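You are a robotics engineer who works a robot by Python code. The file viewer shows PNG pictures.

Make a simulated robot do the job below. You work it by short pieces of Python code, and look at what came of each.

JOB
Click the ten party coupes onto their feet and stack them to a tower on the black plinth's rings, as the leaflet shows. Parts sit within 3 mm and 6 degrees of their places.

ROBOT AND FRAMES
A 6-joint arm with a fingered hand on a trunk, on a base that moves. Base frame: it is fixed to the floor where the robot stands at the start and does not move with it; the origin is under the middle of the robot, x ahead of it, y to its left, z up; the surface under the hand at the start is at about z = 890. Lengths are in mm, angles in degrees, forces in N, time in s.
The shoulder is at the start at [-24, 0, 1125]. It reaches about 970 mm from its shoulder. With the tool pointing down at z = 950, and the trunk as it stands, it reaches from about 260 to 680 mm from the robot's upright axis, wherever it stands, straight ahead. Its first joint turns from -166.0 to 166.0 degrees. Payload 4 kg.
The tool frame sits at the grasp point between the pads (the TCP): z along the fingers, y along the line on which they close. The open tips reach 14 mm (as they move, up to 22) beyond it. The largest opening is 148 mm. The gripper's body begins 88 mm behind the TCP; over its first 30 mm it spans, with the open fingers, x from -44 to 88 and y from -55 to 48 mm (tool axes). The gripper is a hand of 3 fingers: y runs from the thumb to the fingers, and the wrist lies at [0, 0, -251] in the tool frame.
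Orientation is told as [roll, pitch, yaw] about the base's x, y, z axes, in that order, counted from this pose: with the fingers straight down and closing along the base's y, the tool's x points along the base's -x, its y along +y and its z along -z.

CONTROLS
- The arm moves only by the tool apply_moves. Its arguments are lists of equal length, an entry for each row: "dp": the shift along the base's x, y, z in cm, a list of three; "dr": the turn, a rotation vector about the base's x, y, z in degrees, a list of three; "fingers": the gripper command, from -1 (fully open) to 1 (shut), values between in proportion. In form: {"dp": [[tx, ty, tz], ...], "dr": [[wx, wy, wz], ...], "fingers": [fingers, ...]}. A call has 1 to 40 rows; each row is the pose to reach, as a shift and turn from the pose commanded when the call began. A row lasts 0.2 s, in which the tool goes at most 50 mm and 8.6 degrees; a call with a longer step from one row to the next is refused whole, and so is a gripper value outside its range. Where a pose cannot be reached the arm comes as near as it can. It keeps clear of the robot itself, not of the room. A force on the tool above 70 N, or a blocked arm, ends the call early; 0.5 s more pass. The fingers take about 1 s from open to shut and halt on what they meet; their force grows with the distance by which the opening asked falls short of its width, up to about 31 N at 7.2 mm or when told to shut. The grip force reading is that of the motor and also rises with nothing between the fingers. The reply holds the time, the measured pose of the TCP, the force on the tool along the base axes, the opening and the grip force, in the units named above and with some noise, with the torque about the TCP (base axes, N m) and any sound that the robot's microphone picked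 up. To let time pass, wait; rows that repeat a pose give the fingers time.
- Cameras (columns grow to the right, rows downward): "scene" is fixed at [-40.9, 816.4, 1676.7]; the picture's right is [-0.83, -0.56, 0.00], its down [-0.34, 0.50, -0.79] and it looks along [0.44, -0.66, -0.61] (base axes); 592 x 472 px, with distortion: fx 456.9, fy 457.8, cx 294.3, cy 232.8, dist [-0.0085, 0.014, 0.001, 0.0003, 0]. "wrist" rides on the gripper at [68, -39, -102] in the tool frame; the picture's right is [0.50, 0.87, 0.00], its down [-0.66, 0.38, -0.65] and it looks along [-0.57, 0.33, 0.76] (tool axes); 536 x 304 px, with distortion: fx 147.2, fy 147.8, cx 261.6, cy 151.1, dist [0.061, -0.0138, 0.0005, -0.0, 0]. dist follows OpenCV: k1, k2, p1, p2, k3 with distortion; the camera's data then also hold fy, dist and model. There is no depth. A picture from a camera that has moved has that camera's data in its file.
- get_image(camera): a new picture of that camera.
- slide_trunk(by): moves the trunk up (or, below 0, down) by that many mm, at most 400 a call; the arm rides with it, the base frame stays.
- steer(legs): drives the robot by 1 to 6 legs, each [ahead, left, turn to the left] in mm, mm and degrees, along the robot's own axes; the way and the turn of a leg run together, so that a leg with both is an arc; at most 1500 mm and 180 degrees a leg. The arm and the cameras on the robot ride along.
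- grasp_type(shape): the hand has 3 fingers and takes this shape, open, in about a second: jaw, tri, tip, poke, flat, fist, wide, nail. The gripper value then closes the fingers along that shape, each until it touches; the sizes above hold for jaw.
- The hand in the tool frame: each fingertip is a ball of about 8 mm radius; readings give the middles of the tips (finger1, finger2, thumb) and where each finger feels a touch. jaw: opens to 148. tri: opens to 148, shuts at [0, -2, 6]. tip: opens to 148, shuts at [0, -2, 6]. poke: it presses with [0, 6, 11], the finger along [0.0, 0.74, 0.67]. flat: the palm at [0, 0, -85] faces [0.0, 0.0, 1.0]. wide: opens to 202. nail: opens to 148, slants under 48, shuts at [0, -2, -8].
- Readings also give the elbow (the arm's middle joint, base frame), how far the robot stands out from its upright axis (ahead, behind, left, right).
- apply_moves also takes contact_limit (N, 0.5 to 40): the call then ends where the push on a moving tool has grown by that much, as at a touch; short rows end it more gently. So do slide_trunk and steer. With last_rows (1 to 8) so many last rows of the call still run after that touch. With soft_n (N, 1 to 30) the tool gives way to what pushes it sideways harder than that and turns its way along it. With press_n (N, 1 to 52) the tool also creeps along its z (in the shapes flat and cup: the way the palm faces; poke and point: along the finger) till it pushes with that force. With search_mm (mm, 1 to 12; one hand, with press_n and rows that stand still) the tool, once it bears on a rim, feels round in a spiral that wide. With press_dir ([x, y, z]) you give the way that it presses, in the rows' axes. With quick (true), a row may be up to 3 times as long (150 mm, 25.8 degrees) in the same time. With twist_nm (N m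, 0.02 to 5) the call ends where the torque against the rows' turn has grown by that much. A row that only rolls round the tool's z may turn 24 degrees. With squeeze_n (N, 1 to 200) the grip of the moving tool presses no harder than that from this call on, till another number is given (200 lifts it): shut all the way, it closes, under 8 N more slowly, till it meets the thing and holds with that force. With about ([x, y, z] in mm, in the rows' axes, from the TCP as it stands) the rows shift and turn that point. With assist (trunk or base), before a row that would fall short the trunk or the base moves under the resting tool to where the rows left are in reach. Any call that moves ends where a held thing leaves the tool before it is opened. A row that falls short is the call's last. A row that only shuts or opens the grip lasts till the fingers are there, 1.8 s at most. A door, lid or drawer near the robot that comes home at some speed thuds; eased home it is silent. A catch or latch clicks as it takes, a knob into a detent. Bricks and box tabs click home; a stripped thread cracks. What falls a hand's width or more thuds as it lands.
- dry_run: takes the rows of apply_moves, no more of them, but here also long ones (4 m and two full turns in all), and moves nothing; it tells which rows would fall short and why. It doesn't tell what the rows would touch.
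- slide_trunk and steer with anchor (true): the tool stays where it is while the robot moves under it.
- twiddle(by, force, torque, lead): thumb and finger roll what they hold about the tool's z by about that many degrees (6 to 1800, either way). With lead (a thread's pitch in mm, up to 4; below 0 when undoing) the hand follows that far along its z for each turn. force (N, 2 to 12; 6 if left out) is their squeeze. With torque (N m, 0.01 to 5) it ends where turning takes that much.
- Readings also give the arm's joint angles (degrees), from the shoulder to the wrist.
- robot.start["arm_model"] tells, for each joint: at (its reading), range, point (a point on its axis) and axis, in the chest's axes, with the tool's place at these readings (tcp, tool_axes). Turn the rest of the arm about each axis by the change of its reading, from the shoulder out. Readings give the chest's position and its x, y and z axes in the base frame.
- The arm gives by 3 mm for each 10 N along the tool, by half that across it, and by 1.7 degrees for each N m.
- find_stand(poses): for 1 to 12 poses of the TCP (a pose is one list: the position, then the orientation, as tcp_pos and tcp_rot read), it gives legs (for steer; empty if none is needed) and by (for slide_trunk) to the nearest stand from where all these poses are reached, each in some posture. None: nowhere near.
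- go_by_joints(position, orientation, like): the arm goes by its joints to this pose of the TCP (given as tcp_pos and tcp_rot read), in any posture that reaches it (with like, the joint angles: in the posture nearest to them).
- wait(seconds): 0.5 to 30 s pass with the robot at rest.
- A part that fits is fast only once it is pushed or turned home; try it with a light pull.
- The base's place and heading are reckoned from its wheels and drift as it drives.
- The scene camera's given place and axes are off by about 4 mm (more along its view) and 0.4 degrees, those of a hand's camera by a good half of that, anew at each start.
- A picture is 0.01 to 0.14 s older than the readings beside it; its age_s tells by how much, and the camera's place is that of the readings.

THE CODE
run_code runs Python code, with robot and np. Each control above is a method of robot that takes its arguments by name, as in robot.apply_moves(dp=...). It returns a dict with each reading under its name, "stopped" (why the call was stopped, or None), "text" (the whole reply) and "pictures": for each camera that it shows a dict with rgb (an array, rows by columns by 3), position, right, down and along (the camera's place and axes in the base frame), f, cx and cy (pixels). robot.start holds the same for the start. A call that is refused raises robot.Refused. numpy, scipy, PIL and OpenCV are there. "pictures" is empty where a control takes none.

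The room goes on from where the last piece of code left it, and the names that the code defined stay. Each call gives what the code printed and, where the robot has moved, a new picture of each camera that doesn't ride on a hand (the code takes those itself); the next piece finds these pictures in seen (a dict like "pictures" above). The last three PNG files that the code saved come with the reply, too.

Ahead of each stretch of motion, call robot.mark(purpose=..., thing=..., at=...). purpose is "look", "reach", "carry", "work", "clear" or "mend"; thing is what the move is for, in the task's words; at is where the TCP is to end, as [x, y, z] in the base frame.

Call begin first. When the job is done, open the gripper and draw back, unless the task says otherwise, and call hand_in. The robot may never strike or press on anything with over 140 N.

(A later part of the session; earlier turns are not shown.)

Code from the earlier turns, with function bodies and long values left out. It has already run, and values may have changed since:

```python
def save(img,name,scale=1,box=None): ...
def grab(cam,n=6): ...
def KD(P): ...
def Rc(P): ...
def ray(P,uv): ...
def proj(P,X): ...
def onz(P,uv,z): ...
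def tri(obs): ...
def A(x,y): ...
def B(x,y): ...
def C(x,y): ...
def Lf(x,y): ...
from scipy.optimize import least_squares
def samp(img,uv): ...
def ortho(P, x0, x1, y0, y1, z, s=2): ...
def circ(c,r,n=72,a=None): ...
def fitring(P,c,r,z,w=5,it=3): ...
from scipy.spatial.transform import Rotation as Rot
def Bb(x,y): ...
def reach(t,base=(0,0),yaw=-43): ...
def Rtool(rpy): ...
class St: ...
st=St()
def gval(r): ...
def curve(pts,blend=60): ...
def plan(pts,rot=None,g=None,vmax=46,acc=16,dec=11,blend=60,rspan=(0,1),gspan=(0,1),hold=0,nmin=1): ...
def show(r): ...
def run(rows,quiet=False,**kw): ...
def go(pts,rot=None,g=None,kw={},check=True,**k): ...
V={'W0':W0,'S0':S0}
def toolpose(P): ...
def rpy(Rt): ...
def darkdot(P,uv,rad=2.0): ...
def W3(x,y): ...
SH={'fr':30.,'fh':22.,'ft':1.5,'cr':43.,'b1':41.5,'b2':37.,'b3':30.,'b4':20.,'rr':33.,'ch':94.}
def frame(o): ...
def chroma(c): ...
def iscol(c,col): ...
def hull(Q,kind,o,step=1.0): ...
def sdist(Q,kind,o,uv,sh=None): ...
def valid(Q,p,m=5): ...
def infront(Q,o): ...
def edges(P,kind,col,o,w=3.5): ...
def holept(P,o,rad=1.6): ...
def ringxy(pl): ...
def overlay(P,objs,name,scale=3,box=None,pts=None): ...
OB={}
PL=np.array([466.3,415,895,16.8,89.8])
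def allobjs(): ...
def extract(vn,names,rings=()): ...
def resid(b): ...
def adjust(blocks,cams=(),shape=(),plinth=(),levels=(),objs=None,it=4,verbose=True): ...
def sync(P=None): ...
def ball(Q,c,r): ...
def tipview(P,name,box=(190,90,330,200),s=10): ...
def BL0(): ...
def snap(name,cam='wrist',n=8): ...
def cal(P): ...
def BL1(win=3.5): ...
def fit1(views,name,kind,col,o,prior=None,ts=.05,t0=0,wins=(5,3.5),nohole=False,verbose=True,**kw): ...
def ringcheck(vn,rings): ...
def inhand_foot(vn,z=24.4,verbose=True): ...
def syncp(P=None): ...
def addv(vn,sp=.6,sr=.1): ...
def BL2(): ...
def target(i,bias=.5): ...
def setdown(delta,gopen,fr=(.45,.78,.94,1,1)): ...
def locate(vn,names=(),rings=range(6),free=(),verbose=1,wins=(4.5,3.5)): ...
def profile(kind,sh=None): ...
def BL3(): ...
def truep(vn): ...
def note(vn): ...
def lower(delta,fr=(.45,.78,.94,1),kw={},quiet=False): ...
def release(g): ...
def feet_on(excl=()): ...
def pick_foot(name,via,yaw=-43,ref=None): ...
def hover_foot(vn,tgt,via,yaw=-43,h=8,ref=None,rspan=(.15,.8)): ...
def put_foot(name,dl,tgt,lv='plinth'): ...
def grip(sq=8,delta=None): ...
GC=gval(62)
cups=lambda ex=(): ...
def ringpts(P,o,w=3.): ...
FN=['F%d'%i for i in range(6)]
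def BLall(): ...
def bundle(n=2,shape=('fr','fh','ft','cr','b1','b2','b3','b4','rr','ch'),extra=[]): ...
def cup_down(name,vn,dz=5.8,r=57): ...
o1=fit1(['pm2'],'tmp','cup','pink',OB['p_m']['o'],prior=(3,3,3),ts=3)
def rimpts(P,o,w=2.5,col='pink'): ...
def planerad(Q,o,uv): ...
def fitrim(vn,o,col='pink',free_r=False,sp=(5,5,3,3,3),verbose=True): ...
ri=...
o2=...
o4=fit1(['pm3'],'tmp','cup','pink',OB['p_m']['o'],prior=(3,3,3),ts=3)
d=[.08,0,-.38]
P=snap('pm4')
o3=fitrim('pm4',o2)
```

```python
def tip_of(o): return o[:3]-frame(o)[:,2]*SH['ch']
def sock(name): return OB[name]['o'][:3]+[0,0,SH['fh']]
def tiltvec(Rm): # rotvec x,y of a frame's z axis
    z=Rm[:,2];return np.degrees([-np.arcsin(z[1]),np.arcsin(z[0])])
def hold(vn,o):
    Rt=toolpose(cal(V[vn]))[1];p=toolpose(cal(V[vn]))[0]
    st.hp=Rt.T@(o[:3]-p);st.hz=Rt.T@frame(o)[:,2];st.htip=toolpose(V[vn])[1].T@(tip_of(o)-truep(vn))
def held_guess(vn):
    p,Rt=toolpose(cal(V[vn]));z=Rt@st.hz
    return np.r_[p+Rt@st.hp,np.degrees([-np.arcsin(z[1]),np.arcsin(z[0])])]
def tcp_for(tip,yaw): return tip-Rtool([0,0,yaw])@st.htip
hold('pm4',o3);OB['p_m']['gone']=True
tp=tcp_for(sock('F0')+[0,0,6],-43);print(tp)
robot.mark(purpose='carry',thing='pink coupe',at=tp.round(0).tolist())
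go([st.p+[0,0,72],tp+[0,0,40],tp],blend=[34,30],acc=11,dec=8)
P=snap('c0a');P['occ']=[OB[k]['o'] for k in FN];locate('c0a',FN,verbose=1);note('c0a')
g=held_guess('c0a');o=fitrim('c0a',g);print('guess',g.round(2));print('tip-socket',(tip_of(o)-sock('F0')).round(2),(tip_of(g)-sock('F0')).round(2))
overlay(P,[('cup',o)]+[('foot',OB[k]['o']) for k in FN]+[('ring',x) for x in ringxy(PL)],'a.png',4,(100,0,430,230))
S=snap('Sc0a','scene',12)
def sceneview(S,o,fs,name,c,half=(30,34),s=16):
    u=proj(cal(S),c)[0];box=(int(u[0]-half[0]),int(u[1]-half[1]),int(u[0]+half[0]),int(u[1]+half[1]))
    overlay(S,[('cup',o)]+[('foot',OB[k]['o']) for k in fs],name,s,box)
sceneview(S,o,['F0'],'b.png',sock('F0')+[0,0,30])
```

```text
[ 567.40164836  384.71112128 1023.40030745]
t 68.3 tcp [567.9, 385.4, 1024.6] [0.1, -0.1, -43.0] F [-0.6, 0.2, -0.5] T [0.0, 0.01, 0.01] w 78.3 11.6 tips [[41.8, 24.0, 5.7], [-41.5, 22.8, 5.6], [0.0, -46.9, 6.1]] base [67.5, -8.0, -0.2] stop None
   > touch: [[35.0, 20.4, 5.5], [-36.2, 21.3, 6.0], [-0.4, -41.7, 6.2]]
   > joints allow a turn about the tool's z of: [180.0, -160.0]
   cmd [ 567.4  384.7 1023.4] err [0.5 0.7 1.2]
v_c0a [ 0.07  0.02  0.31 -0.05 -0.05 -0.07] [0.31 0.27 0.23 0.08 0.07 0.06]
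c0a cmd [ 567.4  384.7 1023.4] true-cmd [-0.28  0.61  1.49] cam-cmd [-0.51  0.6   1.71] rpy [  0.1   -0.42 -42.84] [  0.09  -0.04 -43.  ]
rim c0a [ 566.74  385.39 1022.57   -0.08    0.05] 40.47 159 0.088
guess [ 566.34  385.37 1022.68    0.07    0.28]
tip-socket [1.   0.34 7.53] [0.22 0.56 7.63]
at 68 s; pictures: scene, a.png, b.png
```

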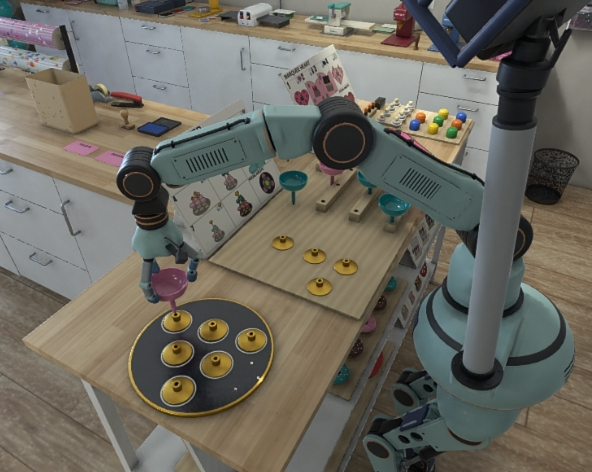

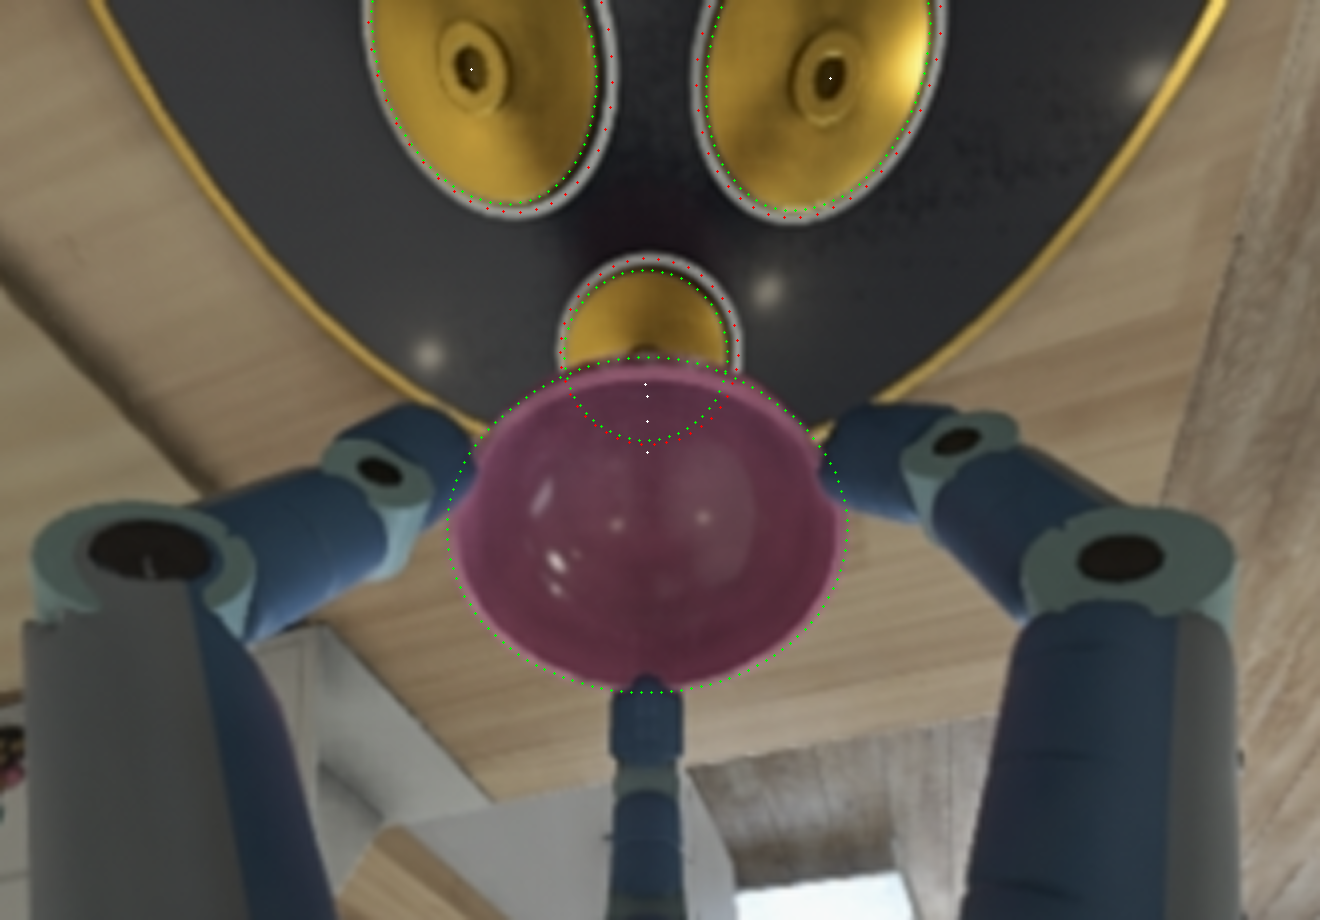

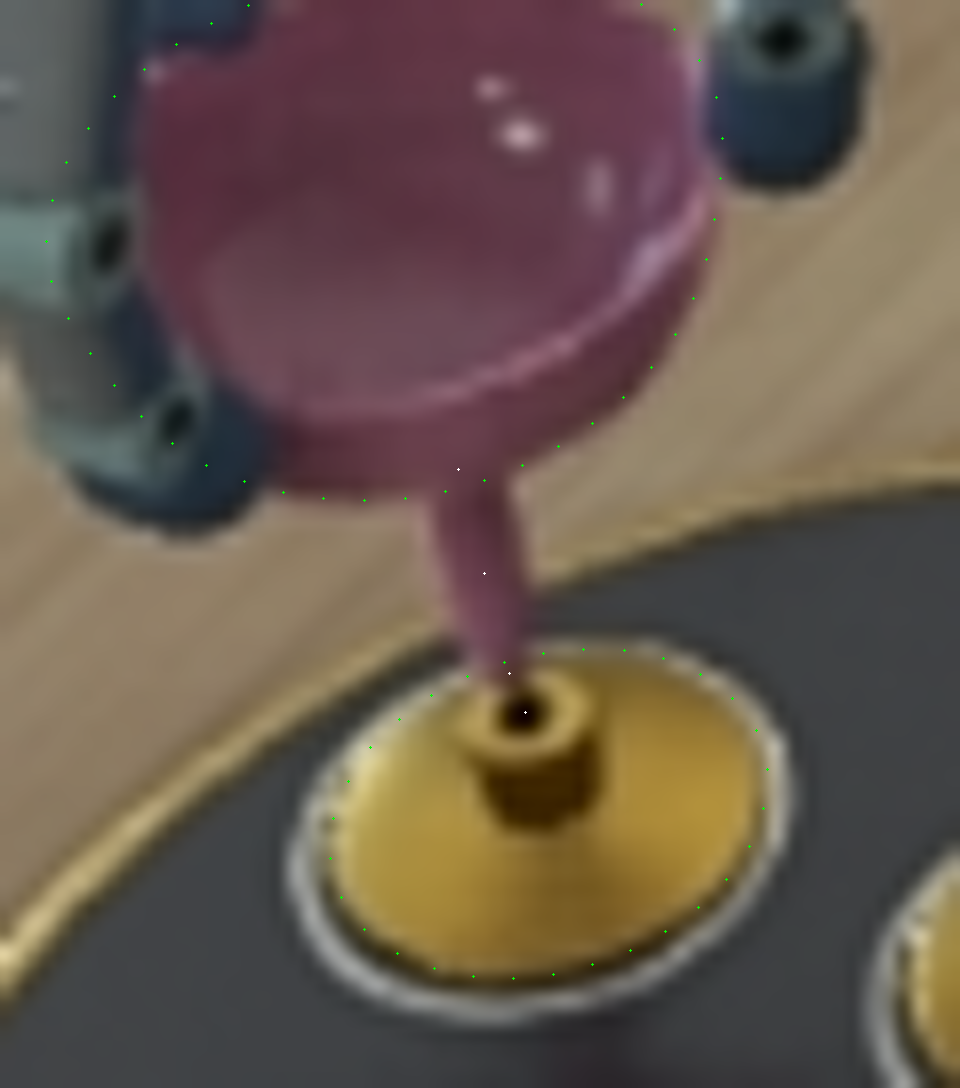

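```python
robot.mark(purpose='work',thing='pink coupe',at=[566,384,1003])
dx=np.array([-.8,-.4])
zs=[-2.5,-5,-6.5]+list(-6.5-1.2*np.arange(1,15))
rows=dict(dp=[[*(dx/10*min(1,(i+1)/2)),z/10] for i,z in enumerate(zs)],dr=[[0,0,0]]*len(zs),fingers=[1]*len(zs))
p_before=st.p.copy()
r=run(rows,contact_limit=3)
P=snap('c0b');P['occ']=[OB[k]['o'] for k in FN];locate('c0b',FN[1:],verbose=1);note('c0b')
g=held_guess('c0b');o=fitrim('c0b',g);print('guess',g.round(2));print('tip-socket',(tip_of(o)-sock('F0')).round(2),(tip_of(g)-sock('F0')).round(2))
S=snap('Sc0b','scene',12);sceneview(S,o,['F0'],'b.png',sock('F0')+[0,0,30])
```

```text
t 71.6 tcp [566.5, 384.1, 1006.7] [0.1, -0.1, -43.0] F [-0.1, -0.2, 0.2] T [0.03, -0.02, 0.02] w 78.3 12.5 tips [[41.8, 24.0, 5.7], [-41.3, 24.5, 6.8], [0.0, -46.9, 6.1]] base [67.5, -8.0, -0.2] stop stopped in row 14: the force on the tool changed by as much as was asked; the commanded pose now lies on the row's line, as far along as the tool got
   > touch: [[36.2, 20.5, 5.9], [-36.2, 20.4, 5.9], [-0.1, -41.7, 6.6]]
   > joints allow a turn about the tool's z of: [180.0, -160.0]
   > heard: snap
   > stopped in row 14: the force on the tool changed by as much as was asked; the commanded pose now lies on the row's line, as far along as the tool got
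   cmd [ 566.6  384.3 1000.1] err [-0.1 -0.2  6.6]
v_c0b [-0.07  0.05  0.26 -0.03 -0.05 -0.09] [0.29 0.25 0.21 0.08 0.07 0.06]
c0b cmd [ 566.6  384.3 1000.1] true-cmd [-0.13 -0.39  7.16] cam-cmd [-0.31 -0.28  7.32] rpy [  0.04  -0.43 -42.82] [  0.05  -0.07 -43.  ]
rim c0b [ 566.06  384.05 1004.9    -0.1    -0.04] 40.47 159 0.087
guess [ 565.64  383.97 1005.01    0.02    0.32]
tip-socket [  0.47  -1.04 -10.14] [ -0.53  -0.92 -10.03]
at 72 s; pictures: scene, b.png
```

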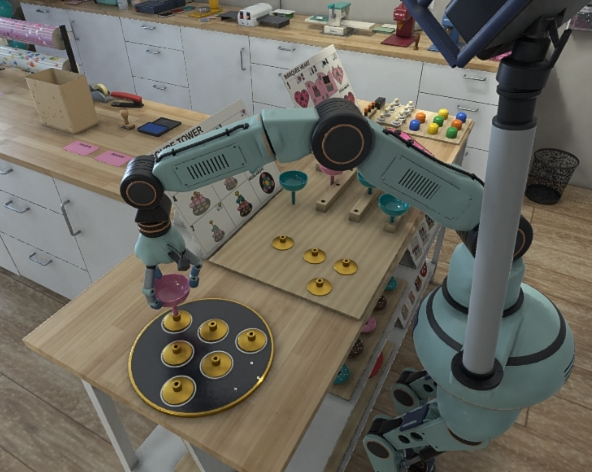

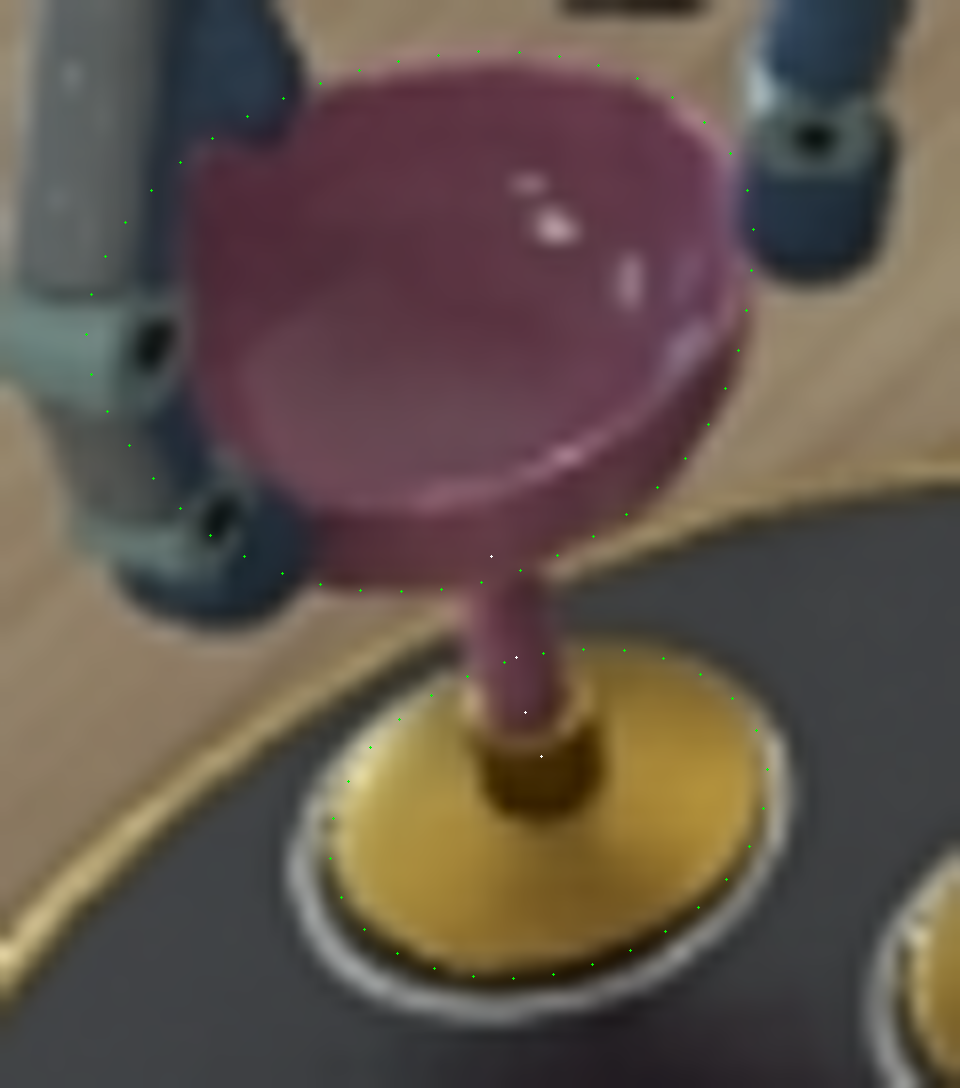

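```python
f=fit1(['c0b','Sc0b'],'tmp','foot','gold',OB['F0']['o'],prior=(3,3,3),ts=.3,nohole=True);print(f-OB['F0']['o'])
f=fit1(['c0a','Sc0a'],'tmp','foot','gold',OB['F0']['o'],prior=(3,3,3),ts=.3,nohole=True);print(f-OB['F0']['o'])
OB.pop('tmp')
def cmdpose():
    r=robot.dry_run(dp=[[0,0,0]],dr=[[0,0,0]],fingers=[st.g]);return r
print(cmdpose())
a=V['Sc0a']['rgb'][300:345,155:200];b=V['Sc0b']['rgb'][300:345,155:200]
save(np.concatenate([a,b],1),'a.png',16)
```

```text
tmp [566.37 384.15 900.26   0.05   0.02] [0.13 0.12 0.35 0.28 0.29] [('c0b', 's', 59, 0.01), ('Sc0b', 's', 57, 0.05)]
[ 0.71049859 -0.77310172  0.00865279  0.06978178  0.02713158]
tmp [565.71 385.01 899.85   0.06   0.16] [0.13 0.11 0.35 0.28 0.28] [('c0a', 's', 68, 0.05), ('Sc0a', 's', 69, 0.1)]
[ 0.05628229  0.0846602  -0.40149727  0.0781764   0.16319854]
{'stopped': None, 'text': 'every row is in reach\nfingertips at the last pose, as now bent (base frame): [[552.0, 430.0, 1001.0], [612.0, 374.0, 1001.0], [533.0, 350.0, 1001.0]]', 'every row is in reach': '', 'fingertips at the last pose, as now bent (base frame)': [[552.0, 430.0, 1001.0], [612.0, 374.0, 1001.0], [533.0, 350.0, 1001.0]], 'pictures': {}}
at 72 s; pictures: scene, a.png
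```

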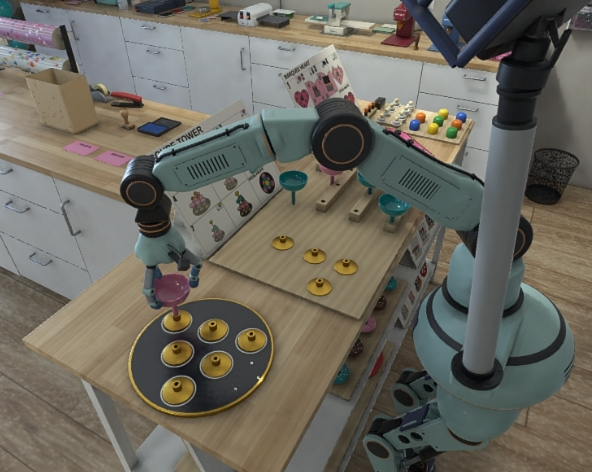

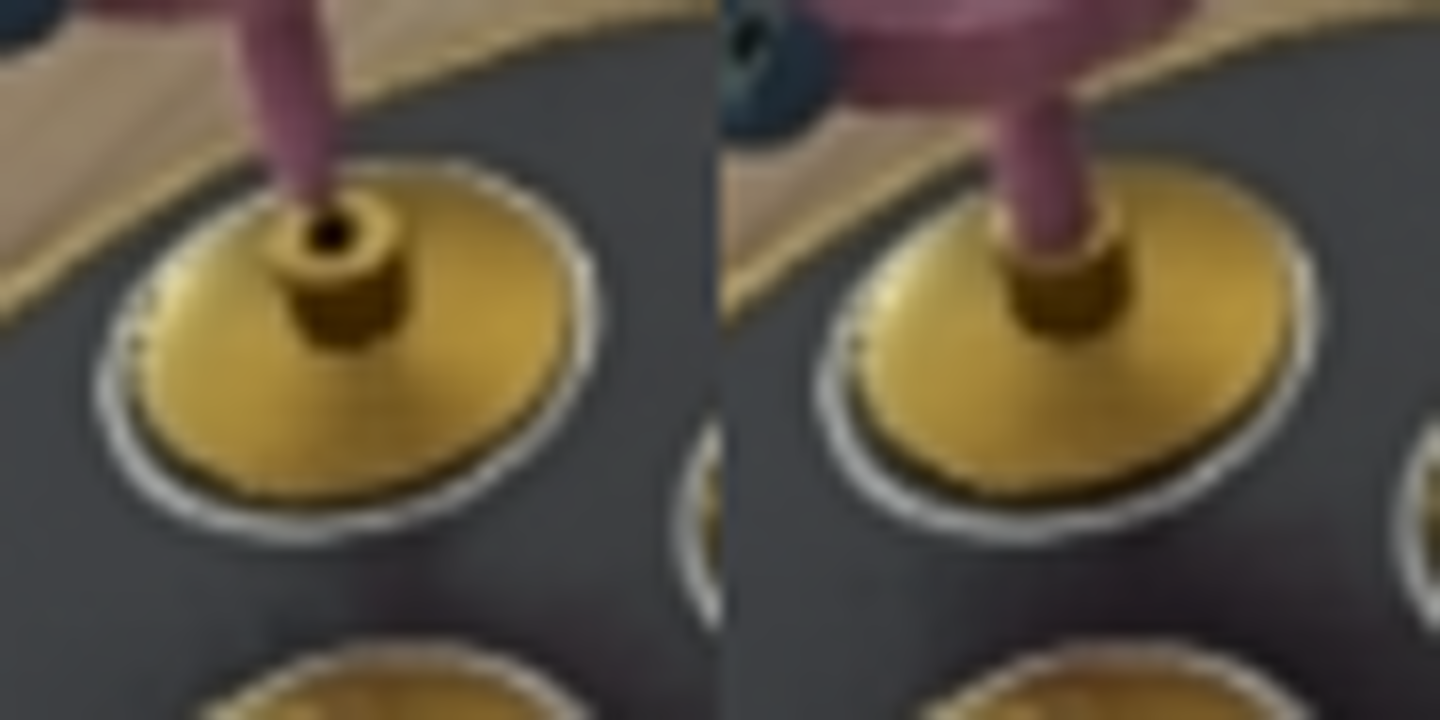

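```python
st.p=np.array([566.6,384.3,1007.0])
r=run(dict(dp=[[0,0,-.1],[0,0,-.2],[0,0,-.25]],dr=[[0,0,0]]*3,fingers=[1]*3))
P=snap('c0c');P['occ']=[OB[k]['o'] for k in FN];locate('c0c',FN[1:],verbose=0);note('c0c');o=fitrim('c0c',held_guess('c0c'));print('tip-socket',(tip_of(o)-sock('F0')).round(2))
r=run(dict(dp=[[0,0,.3],[0,.1,.6],[0,.17,.75]],dr=[[0,0,0]]*3,fingers=[1]*3))
P=snap('c0d');P['occ']=[OB[k]['o']+[0,0,4*(k=='F0'),0,0] for k in FN];locate('c0d',FN[1:],rings=[1,3],verbose=0);note('c0d');o=fitrim('c0d',held_guess('c0d'))
S=snap('Sc0d','scene',12)
f=fit1(['c0d','Sc0d'],'tmp','foot','gold',np.r_[tip_of(o)-[0,0,11.2],0,0],prior=(3,3,5),ts=.3,nohole=True);OB.pop('tmp')
print('foot-ring',(f[:3]-ringxy(PL)[0]).round(2),'tip-ring',(tip_of(o)-ringxy(PL)[0]).round(2),'height',o[2]-f[2])
save(np.concatenate([V[k]['rgb'][290:345,150:205] for k in('Sc0b','Sc0d')],1),'a.png',14)
```

```text
t 72.4 tcp [565.8, 383.7, 1006.0] [0.1, -0.1, -43.0] F [-0.7, 1.4, 3.4] T [-0.01, 0.0, -0.01] w 78.2 12.2 tips [[40.7, 24.3, 4.7], [-41.2, 23.2, 5.0], [0.0, -46.9, 6.1]] base [67.5, -8.0, -0.2] stop None
   > touch: [[36.0, 20.5, 5.3], [-37.0, 21.3, 5.5], [-0.3, -42.3, 6.1]]
   > joints allow a turn about the tool's z of: [180.0, -160.0]
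   cmd [ 566.6  384.3 1004.5] err [-0.8 -0.6  1.5]
c0c cmd [ 566.6  384.3 1004.5] true-cmd [ 0.09 -0.48  2.15] cam-cmd [ 0.94 -0.92  2.15] rpy [  0.06  -0.34 -42.83] [  0.11  -0.07 -43.02]
rim c0c [ 566.16  383.8  1004.62    0.15   -0.05] 40.47 159 0.112
tip-socket [  0.58  -0.87 -10.43]
t 73.4 tcp [565.9, 386.2, 1011.9] [0.1, -0.1, -43.0] F [0.3, -0.1, -0.4] T [0.0, 0.01, -0.01] w 78.3 12.0 tips [[40.7, 24.3, 4.7], [-41.2, 23.2, 5.0], [0.0, -46.9, 6.1]] base [67.5, -8.0, -0.2] stop None
   > touch: [[36.0, 21.0, 5.0], [-37.1, 21.4, 5.4], [0.2, -42.2, 5.9]]
   > joints allow a turn about the tool's z of: [180.0, -160.0]
   cmd [ 566.6  386.  1012. ] err [-0.7  0.2 -0.1]
c0d cmd [ 566.6  386.  1012. ] true-cmd [ 0.   -0.94 -0.51] cam-cmd [ 0.4  -1.62 -1.1 ] rpy [  0.01  -0.37 -42.84] [ -0.01  -0.09 -43.1 ]
rim c0d [ 566.17  385.19 1009.24    0.2     0.01] 40.47 157 0.111
tmp [566.56 385.44 903.76  -0.01   0.04] [0.13 0.12 0.37 0.28 0.29] [('c0d', 's', 60, 0.04), ('Sc0d', 's', 65, 0.15)]
foot-ring [ 0.67 -0.82  3.85] tip-ring [ 0.26 -0.75 16.12] height 105.4797862233554
at 73 s; pictures: scene, a.png
```

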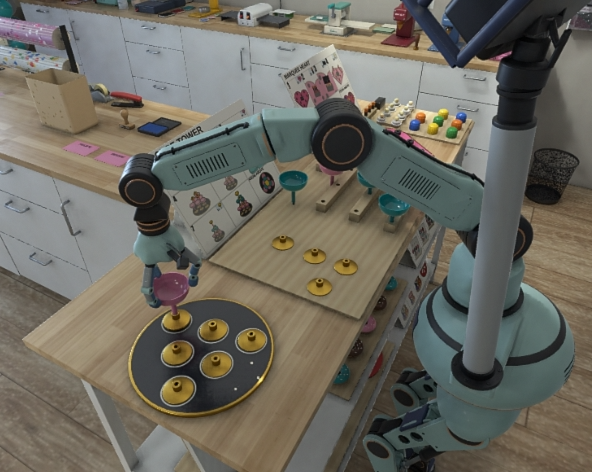

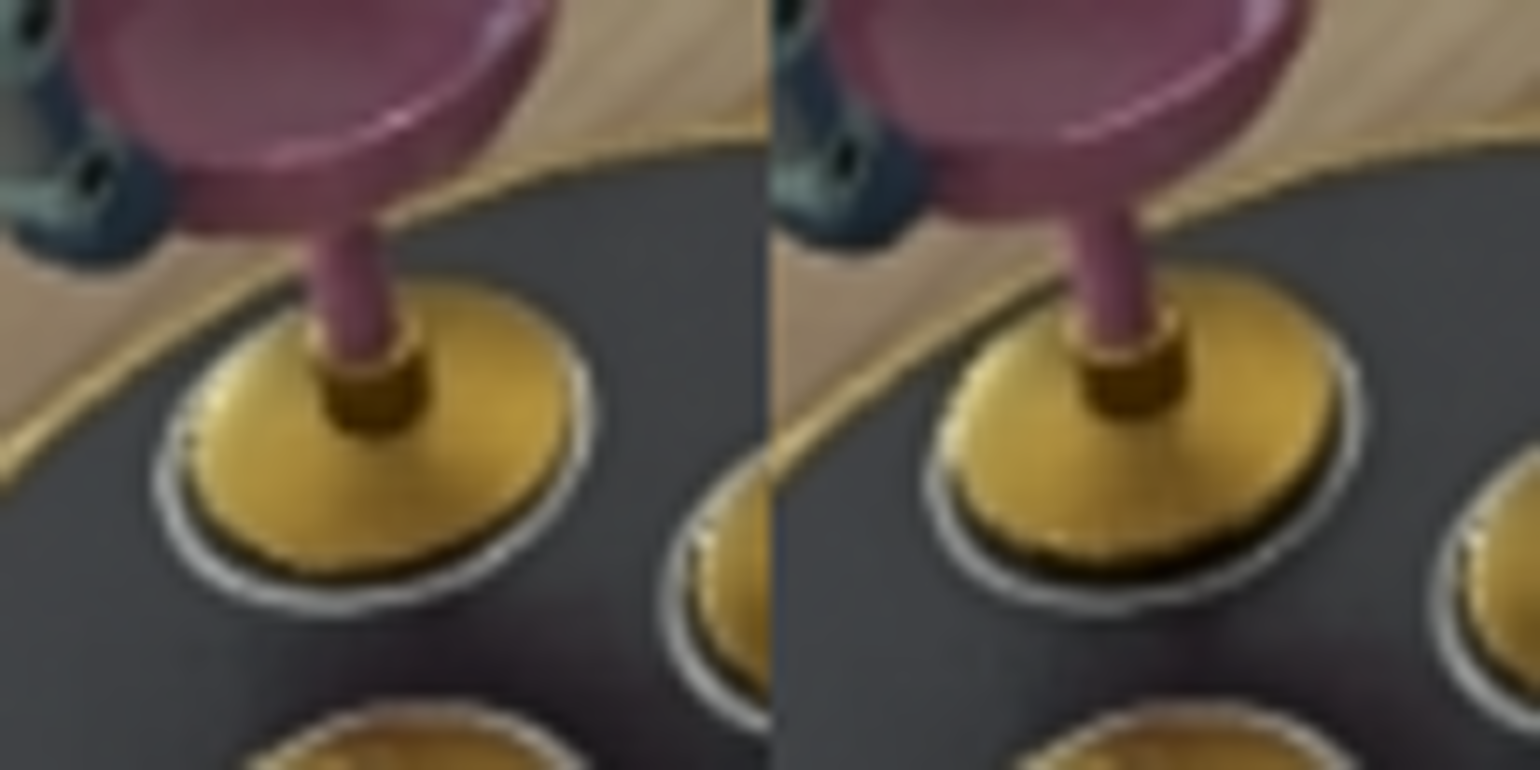

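```python
HC=104.6
def set_cup(dl,ropen=54):
    robot.mark(purpose='carry',thing='coupe',at=(st.p+dl).round(0).tolist())
    d=np.array(dl)/10;fr=(.5,.85,1)
    dp=[[d[0]*min(1,f*1.6),d[1]*min(1,f*1.6),d[2]*f] for f in fr];dp+=[dp[-1]]
    return run(dict(dp=dp,dr=[[0,0,0]]*4,fingers=[1,1,1,gval(ropen)]))
def after_release(vn,cname,fname,col,base,refs,rings=range(6)):
    P=snap(vn);P['occ']=[OB[k]['o'] for k in FN];locate(vn,refs,rings=rings,verbose=0);note(vn)
    o=fitrim(vn,np.r_[base+[0,0,HC],0,0],col)
    OB[cname]=dict(kind='cup',col=col,o=o,ts=.3);OB[fname]['o']=np.r_[o[:2],OB[fname]['o'][2],0,0]
    return o
set_cup(np.array([0,.8,-4.7]))
o=after_release('c0e','C0','F0','pink',target(0),FN[1:]);print('rim-ring',(o[:3]-ringxy(PL)[0]).round(2))
GOFF=np.array([.8,-.7,2.6])
def reach_cup(name,yaw,via,blend,h=42):
    o=OB[name]['o'];robot.mark(purpose='reach',thing=OB[name]['col']+' coupe',at=(o[:3]+[0,0,3]).round(0).tolist())
    go(via+[o[:3]+[0,0,h]],rot=yaw,g=GC,gspan=(.12,.6),rspan=(.1,.88),blend=blend,acc=12,dec=9)
    vn=name+'_h';P=snap(vn);locate(vn,[k for k in cups([name])+feet_on() if k[0] not in'CFT'],rings=(),verbose=0);note(vn)
    o=fitrim(vn,np.r_[o[:3],0,0],OB[name]['col'],sp=(5,5,2,.5,.5));o2=fit1([vn],'tmp','cup',OB[name]['col'],np.r_[OB[name]['o'][:3],0,0],prior=(4,4,2),ts=.3);OB.pop('tmp')
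    print('map',OB[name]['o'].round(2))
    overlay(P,[('cup',o)]+[(OB[k]['kind'],OB[k]['o']) for k in cups([name])+feet_on()],'a.png',3)
    return o
o=OB['p_l']['o']
oc=reach_cup('p_l',-73,[st.p+[0,0,70],[530,0,1085],o[:3]+[0,0,88]],[45,120,40])
```

```text
t 74.9 tcp [566.6, 386.7, 1008.3] [0.1, -0.1, -43.0] F [0.2, 0.0, -0.4] T [0.0, -0.02, -0.03] w 92.0 0.0 tips [[46.3, 26.8, 6.3], [-47.6, 27.3, 6.6], [0.1, -54.3, 6.2]] base [67.5, -8.0, -0.2] stop None
   > joints allow a turn about the tool's z of: [180.0, -160.0]
   cmd [ 566.6  386.8 1007.3] err [ 0.  -0.1  1. ]
c0e cmd [ 566.6  386.8 1007.3] true-cmd [-0.35 -0.45  0.53] cam-cmd [ 0.02 -0.06  0.04] rpy [  0.01  -0.41 -42.82] [  0.07  -0.08 -43.  ]
rim c0e [ 565.55  386.43 1004.67   -0.16   -0.27] 40.47 179 0.109
rim-ring [ -0.35   0.18 104.76]
t 79.6 tcp [555.6, -281.4, 1035.8] [0.4, -0.1, -73.1] F [-0.2, 0.2, 0.2] T [0.01, -0.02, -0.01] w 106.1 0.1 tips [[53.5, 30.6, 6.0], [-52.9, 31.7, 5.7], [-0.7, -61.8, 5.6]] base [67.5, -8.0, -0.2] stop None
   > joints allow a turn about the tool's z of: [220.0, -120.0]
   cmd [ 555.2 -281.6 1035.8] err [0.4 0.2 0. ]
p_l_h cmd [ 555.2 -281.6 1035.8] true-cmd [-0.92 -0.18 -1.14] cam-cmd [-0.79  0.32 -0.22] rpy [  0.32  -0.33 -73.02] [  0.23  -0.15 -73.03]
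rim p_l_h [ 555.26 -282.31  993.21    0.09    0.  ] 40.47 180 0.081
tmp [ 555.05 -282.23  993.57   -0.17   -0.04] [0.12 0.12 0.3  0.26 0.26] [('p_l_h', 's', 242, 0.1)]
map [ 555.21 -281.6   993.75    0.02    0.15]
at 80 s; pictures: scene, a.png
```

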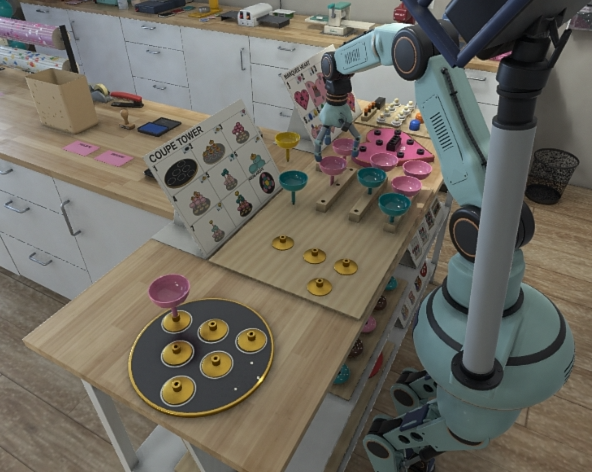

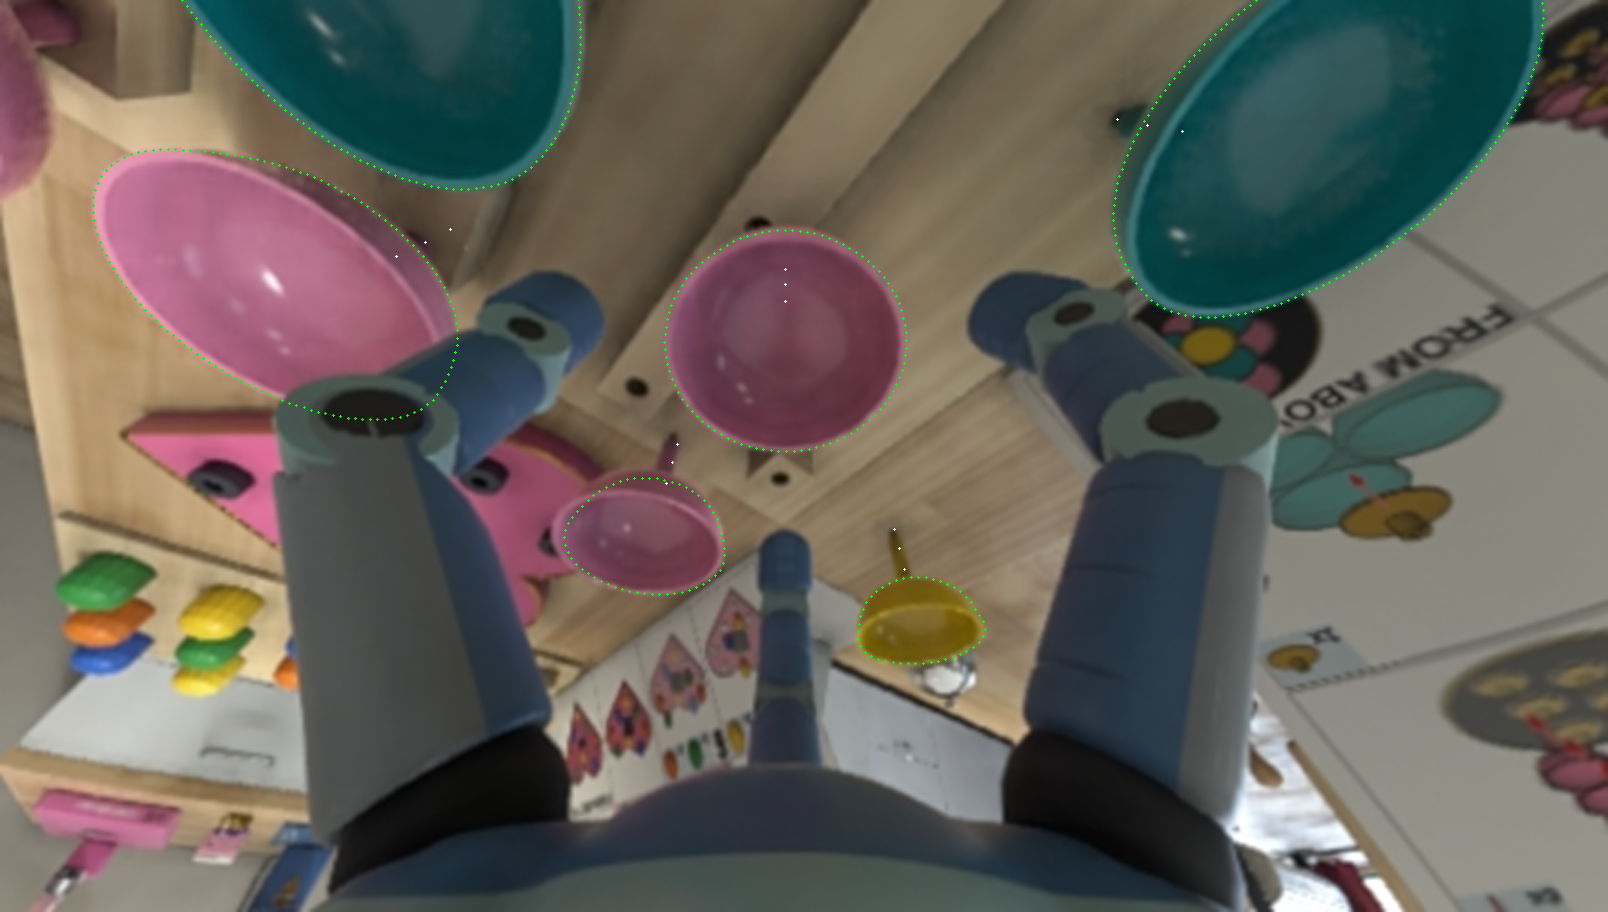

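```python
OB['p_f'].pop('lv');OB['p_f']['o']=np.array([586,-412,993.,0,0])
for w in (7,5,3.5):
    adjust(sum([extract(v,['p_f'],(),w) for v in('S0','p_l_h','pm1')],[]),objs=['p_f'],verbose=2*(w==3.5))
def take_cup(name,o,yaw,refs=None):
    vn=name+'_h';tp=o[:3]-Rtool([0,0,yaw])@GOFF;dl=tp-truep(vn);print('dl',dl.round(2));assert np.abs(dl[:2]).max()<8
    rows=plan([st.p+dl*[1,1,.5],st.p+dl],g=gval(57),gspan=(0,.7),blend=10,acc=9,dec=6,vmax=20,hold=1)
    rows['dp'].append(rows['dp'][-1]);rows['dr'].append(rows['dr'][-1]);rows['fingers'].append(1)
    r=run(rows,squeeze_n=12)
    vn=name+'_g';P=snap(vn);locate(vn,refs or [k for k in cups([name])+feet_on() if k[0] not in'CFT'],rings=(),verbose=0);note(vn)
    o3=fitrim(vn,np.r_[o[:3],0,0],OB[name]['col']);hold(vn,o3);OB[name]['gone']=True;st.col=OB[name]['col']
    print('rim-tcp',(o3[:3]-truep(vn)).round(2),'tip moved',(tip_of(o3)-o[:3]+[0,0,SH['ch']]).round(2),'htip',st.htip.round(2))
    return r,o3
r,o3=take_cup('p_l',oc,-73)
overlay(V['p_l_g'],[('cup',o3)],'a.png',3)
```

```text
p_f [ 584.76 -412.42  992.83   -0.43   -0.  ] [0.39 0.42 0.36 0.22 0.25] [('S0', 's', 47, 0.2), ('p_l_h', 's', 111, 0.26), ('pm1', 's', 37, 0.2)]
dl [  1.87  -1.09 -38.8 ]
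t 82.1 tcp [556.7, -282.3, 996.9] [0.4, -0.1, -73.2] F [-0.5, 0.5, -0.5] T [0.0, -0.02, -0.02] w 78.7 12.2 tips [[40.9, 24.0, 6.1], [-41.8, 24.0, 5.6], [0.8, -47.8, 6.6]] base [67.5, -8.0, -0.2] stop None
   > mean force: [-0.11, 0.04, -0.22]
   > touch: [[37.2, 20.1, 6.7], [-37.7, 20.6, 6.2], [-0.9, -41.6, 5.7]]
   > joints allow a turn about the tool's z of: [220.0, -120.0]
   cmd [ 557.1 -282.7  997. ] err [-0.4  0.4 -0.1]
p_l_g cmd [ 557.1 -282.7  997. ] true-cmd [-0.23  0.09 -0.24] cam-cmd [-0.58  0.58  0.73] rpy [  0.3   -0.23 -72.9 ] [  0.22  -0.12 -73.  ]
rim p_l_g [ 556.79 -281.89  994.15   -0.31    0.98] 40.47 156 0.094
rim-tcp [-0.06  0.71 -2.56] tip moved [-0.07 -0.09  0.95] htip [ 0.87 -1.88 95.74]
at 82 s; pictures: scene, a.png
```

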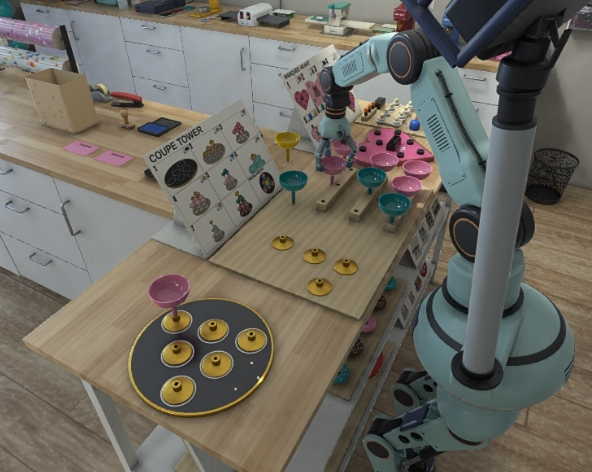

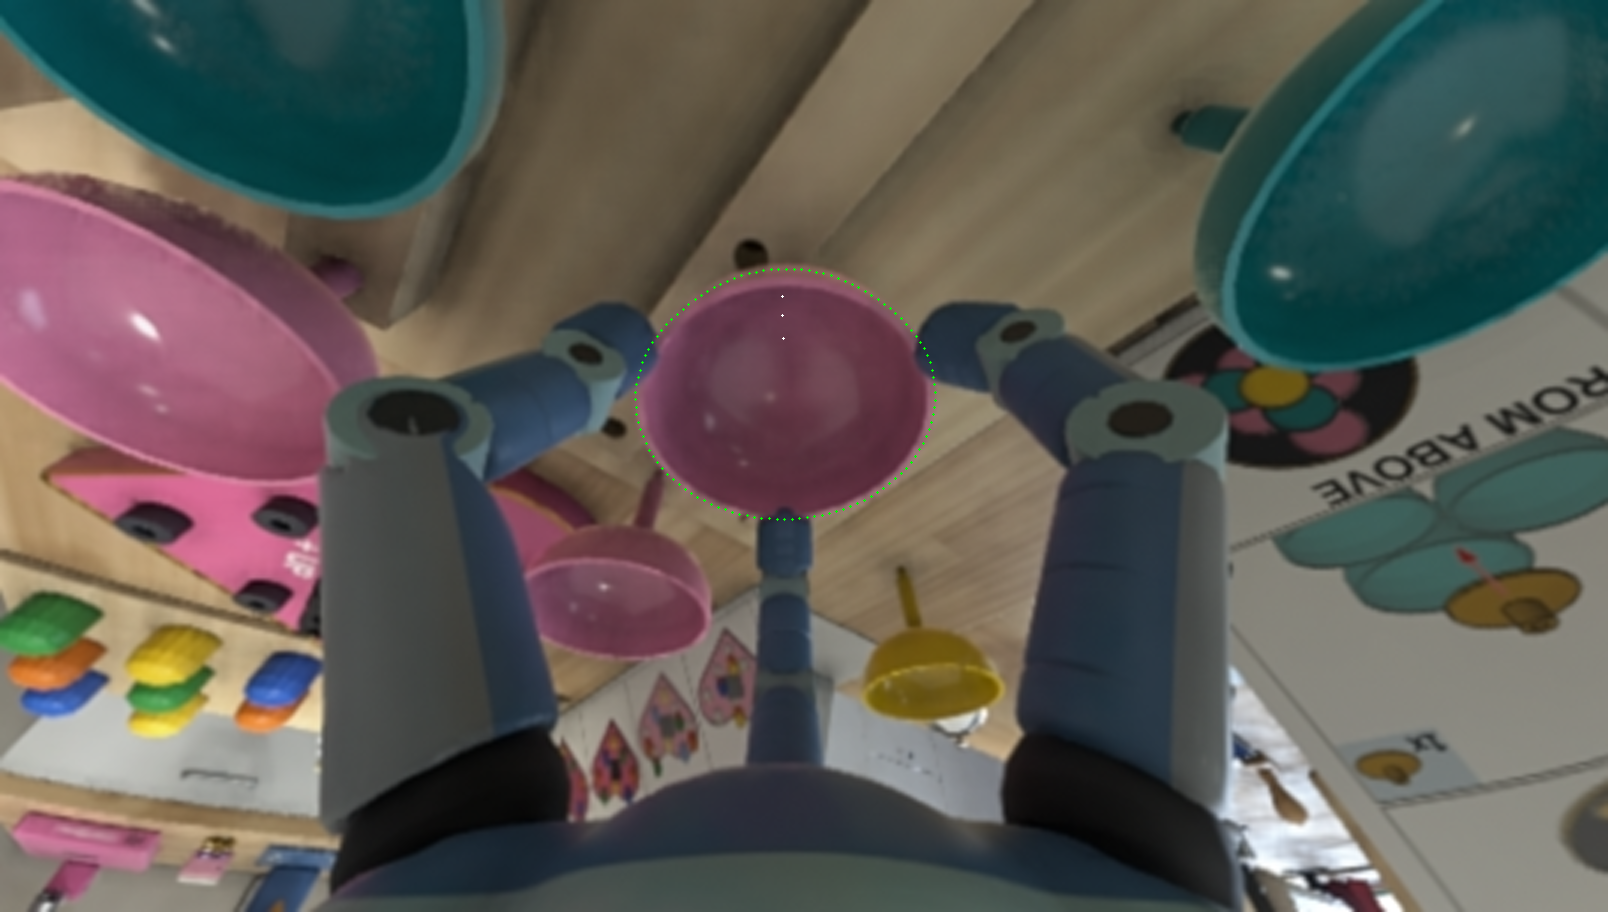

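```python
def hold(vn,o):
    p,Rt=toolpose(cal(V[vn]));Rn=toolpose(V[vn])[1]
    st.hp=Rt.T@(o[:3]-p);st.hz=Rt.T@frame(o)[:,2];st.htip=Rn.T@(tip_of(o)-truep(vn));st.hzn=Rn.T@frame(o)[:,2]
hold('p_l_g',o3)
def upright(yaw):
    z=Rtool([0,0,yaw])@st.hzn;rv=np.cross(z,[0,0,1.])
    return (Rot.from_rotvec(rv)*Rot.from_euler('z',yaw,degrees=True)).as_euler('xyz',degrees=True)
def placed(): return [k for k in cups() if k[0] in 'CT']
def hover_cup(vn,fname,yaw,via,blend,h=6,refs=None,rings=range(6),rspan=(.15,.85),hv=40):
    rot=upright(yaw);tp=sock(fname)+[0,0,h]-Rtool(rot)@st.htip
    robot.mark(purpose='carry',thing=st.col+' coupe',at=tp.round(0).tolist())
    go(via+[tp+[0,0,hv],tp],rot=rot,rspan=rspan,blend=blend,acc=11,dec=8)
    return measure_hover(vn,fname,refs,rings)
def measure_hover(vn,fname,refs=None,rings=range(6)):
    P=snap(vn);P['occ']=[OB[k]['o'] for k in FN];locate(vn,FN if refs is None else refs,rings=rings,verbose=1);note(vn)
    g=held_guess(vn);o=fitrim(vn,g,st.col);e=tip_of(o)-sock(fname);print('tip-socket',e.round(2),(tip_of(g)-sock(fname)).round(2))
    overlay(P,[('cup',o)]+[(OB[k]['kind'],OB[k]['o']) for k in FN+placed()+[fname]],'a.png',4,(100,0,430,230))
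    S=snap('S'+vn,'scene',12);sceneview(S,o,[fname],'b.png',sock(fname)+[0,0,30],s=14)
    hold(vn,o)
    return e
e=hover_cup('c1a','F1',-73,[st.p+[0,0,80],[490,0,1080]],[38,120,30])
```

```text
t 86.8 tcp [479.3, 360.7, 1023.9] [1.1, -0.2, -73.1] F [0.3, -0.6, -0.1] T [0.03, -0.01, -0.02] w 78.5 12.2 tips [[40.9, 24.0, 6.1], [-41.0, 23.0, 6.5], [0.8, -47.8, 6.6]] base [67.5, -8.0, -0.2] stop None
   > touch: [[36.9, 20.8, 6.4], [-36.9, 20.9, 5.1], [-0.3, -41.9, 5.7]]
   > joints allow a turn about the tool's z of: [140.0, -200.0]
   cmd [ 480.3  358.8 1023.6] err [-1.   1.9  0.3]
v_c1a [-0.35  0.2   0.   -0.06 -0.14 -0.01] [0.27 0.27 0.18 0.07 0.05 0.04]
c1a cmd [ 480.3  358.8 1023.6] true-cmd [-1.1   0.55  1.54] cam-cmd [-0.97  0.9   1.42] rpy [  1.04  -0.46 -73.04] [  1.05  -0.06 -73.09]
rim c1a [ 479.16  359.46 1022.9    -0.04    0.13] 40.47 155 0.1
tip-socket [-1.31 -0.15  7.88] [-1.49 -0.57  7.83]
at 87 s; pictures: scene, a.png, b.png
```

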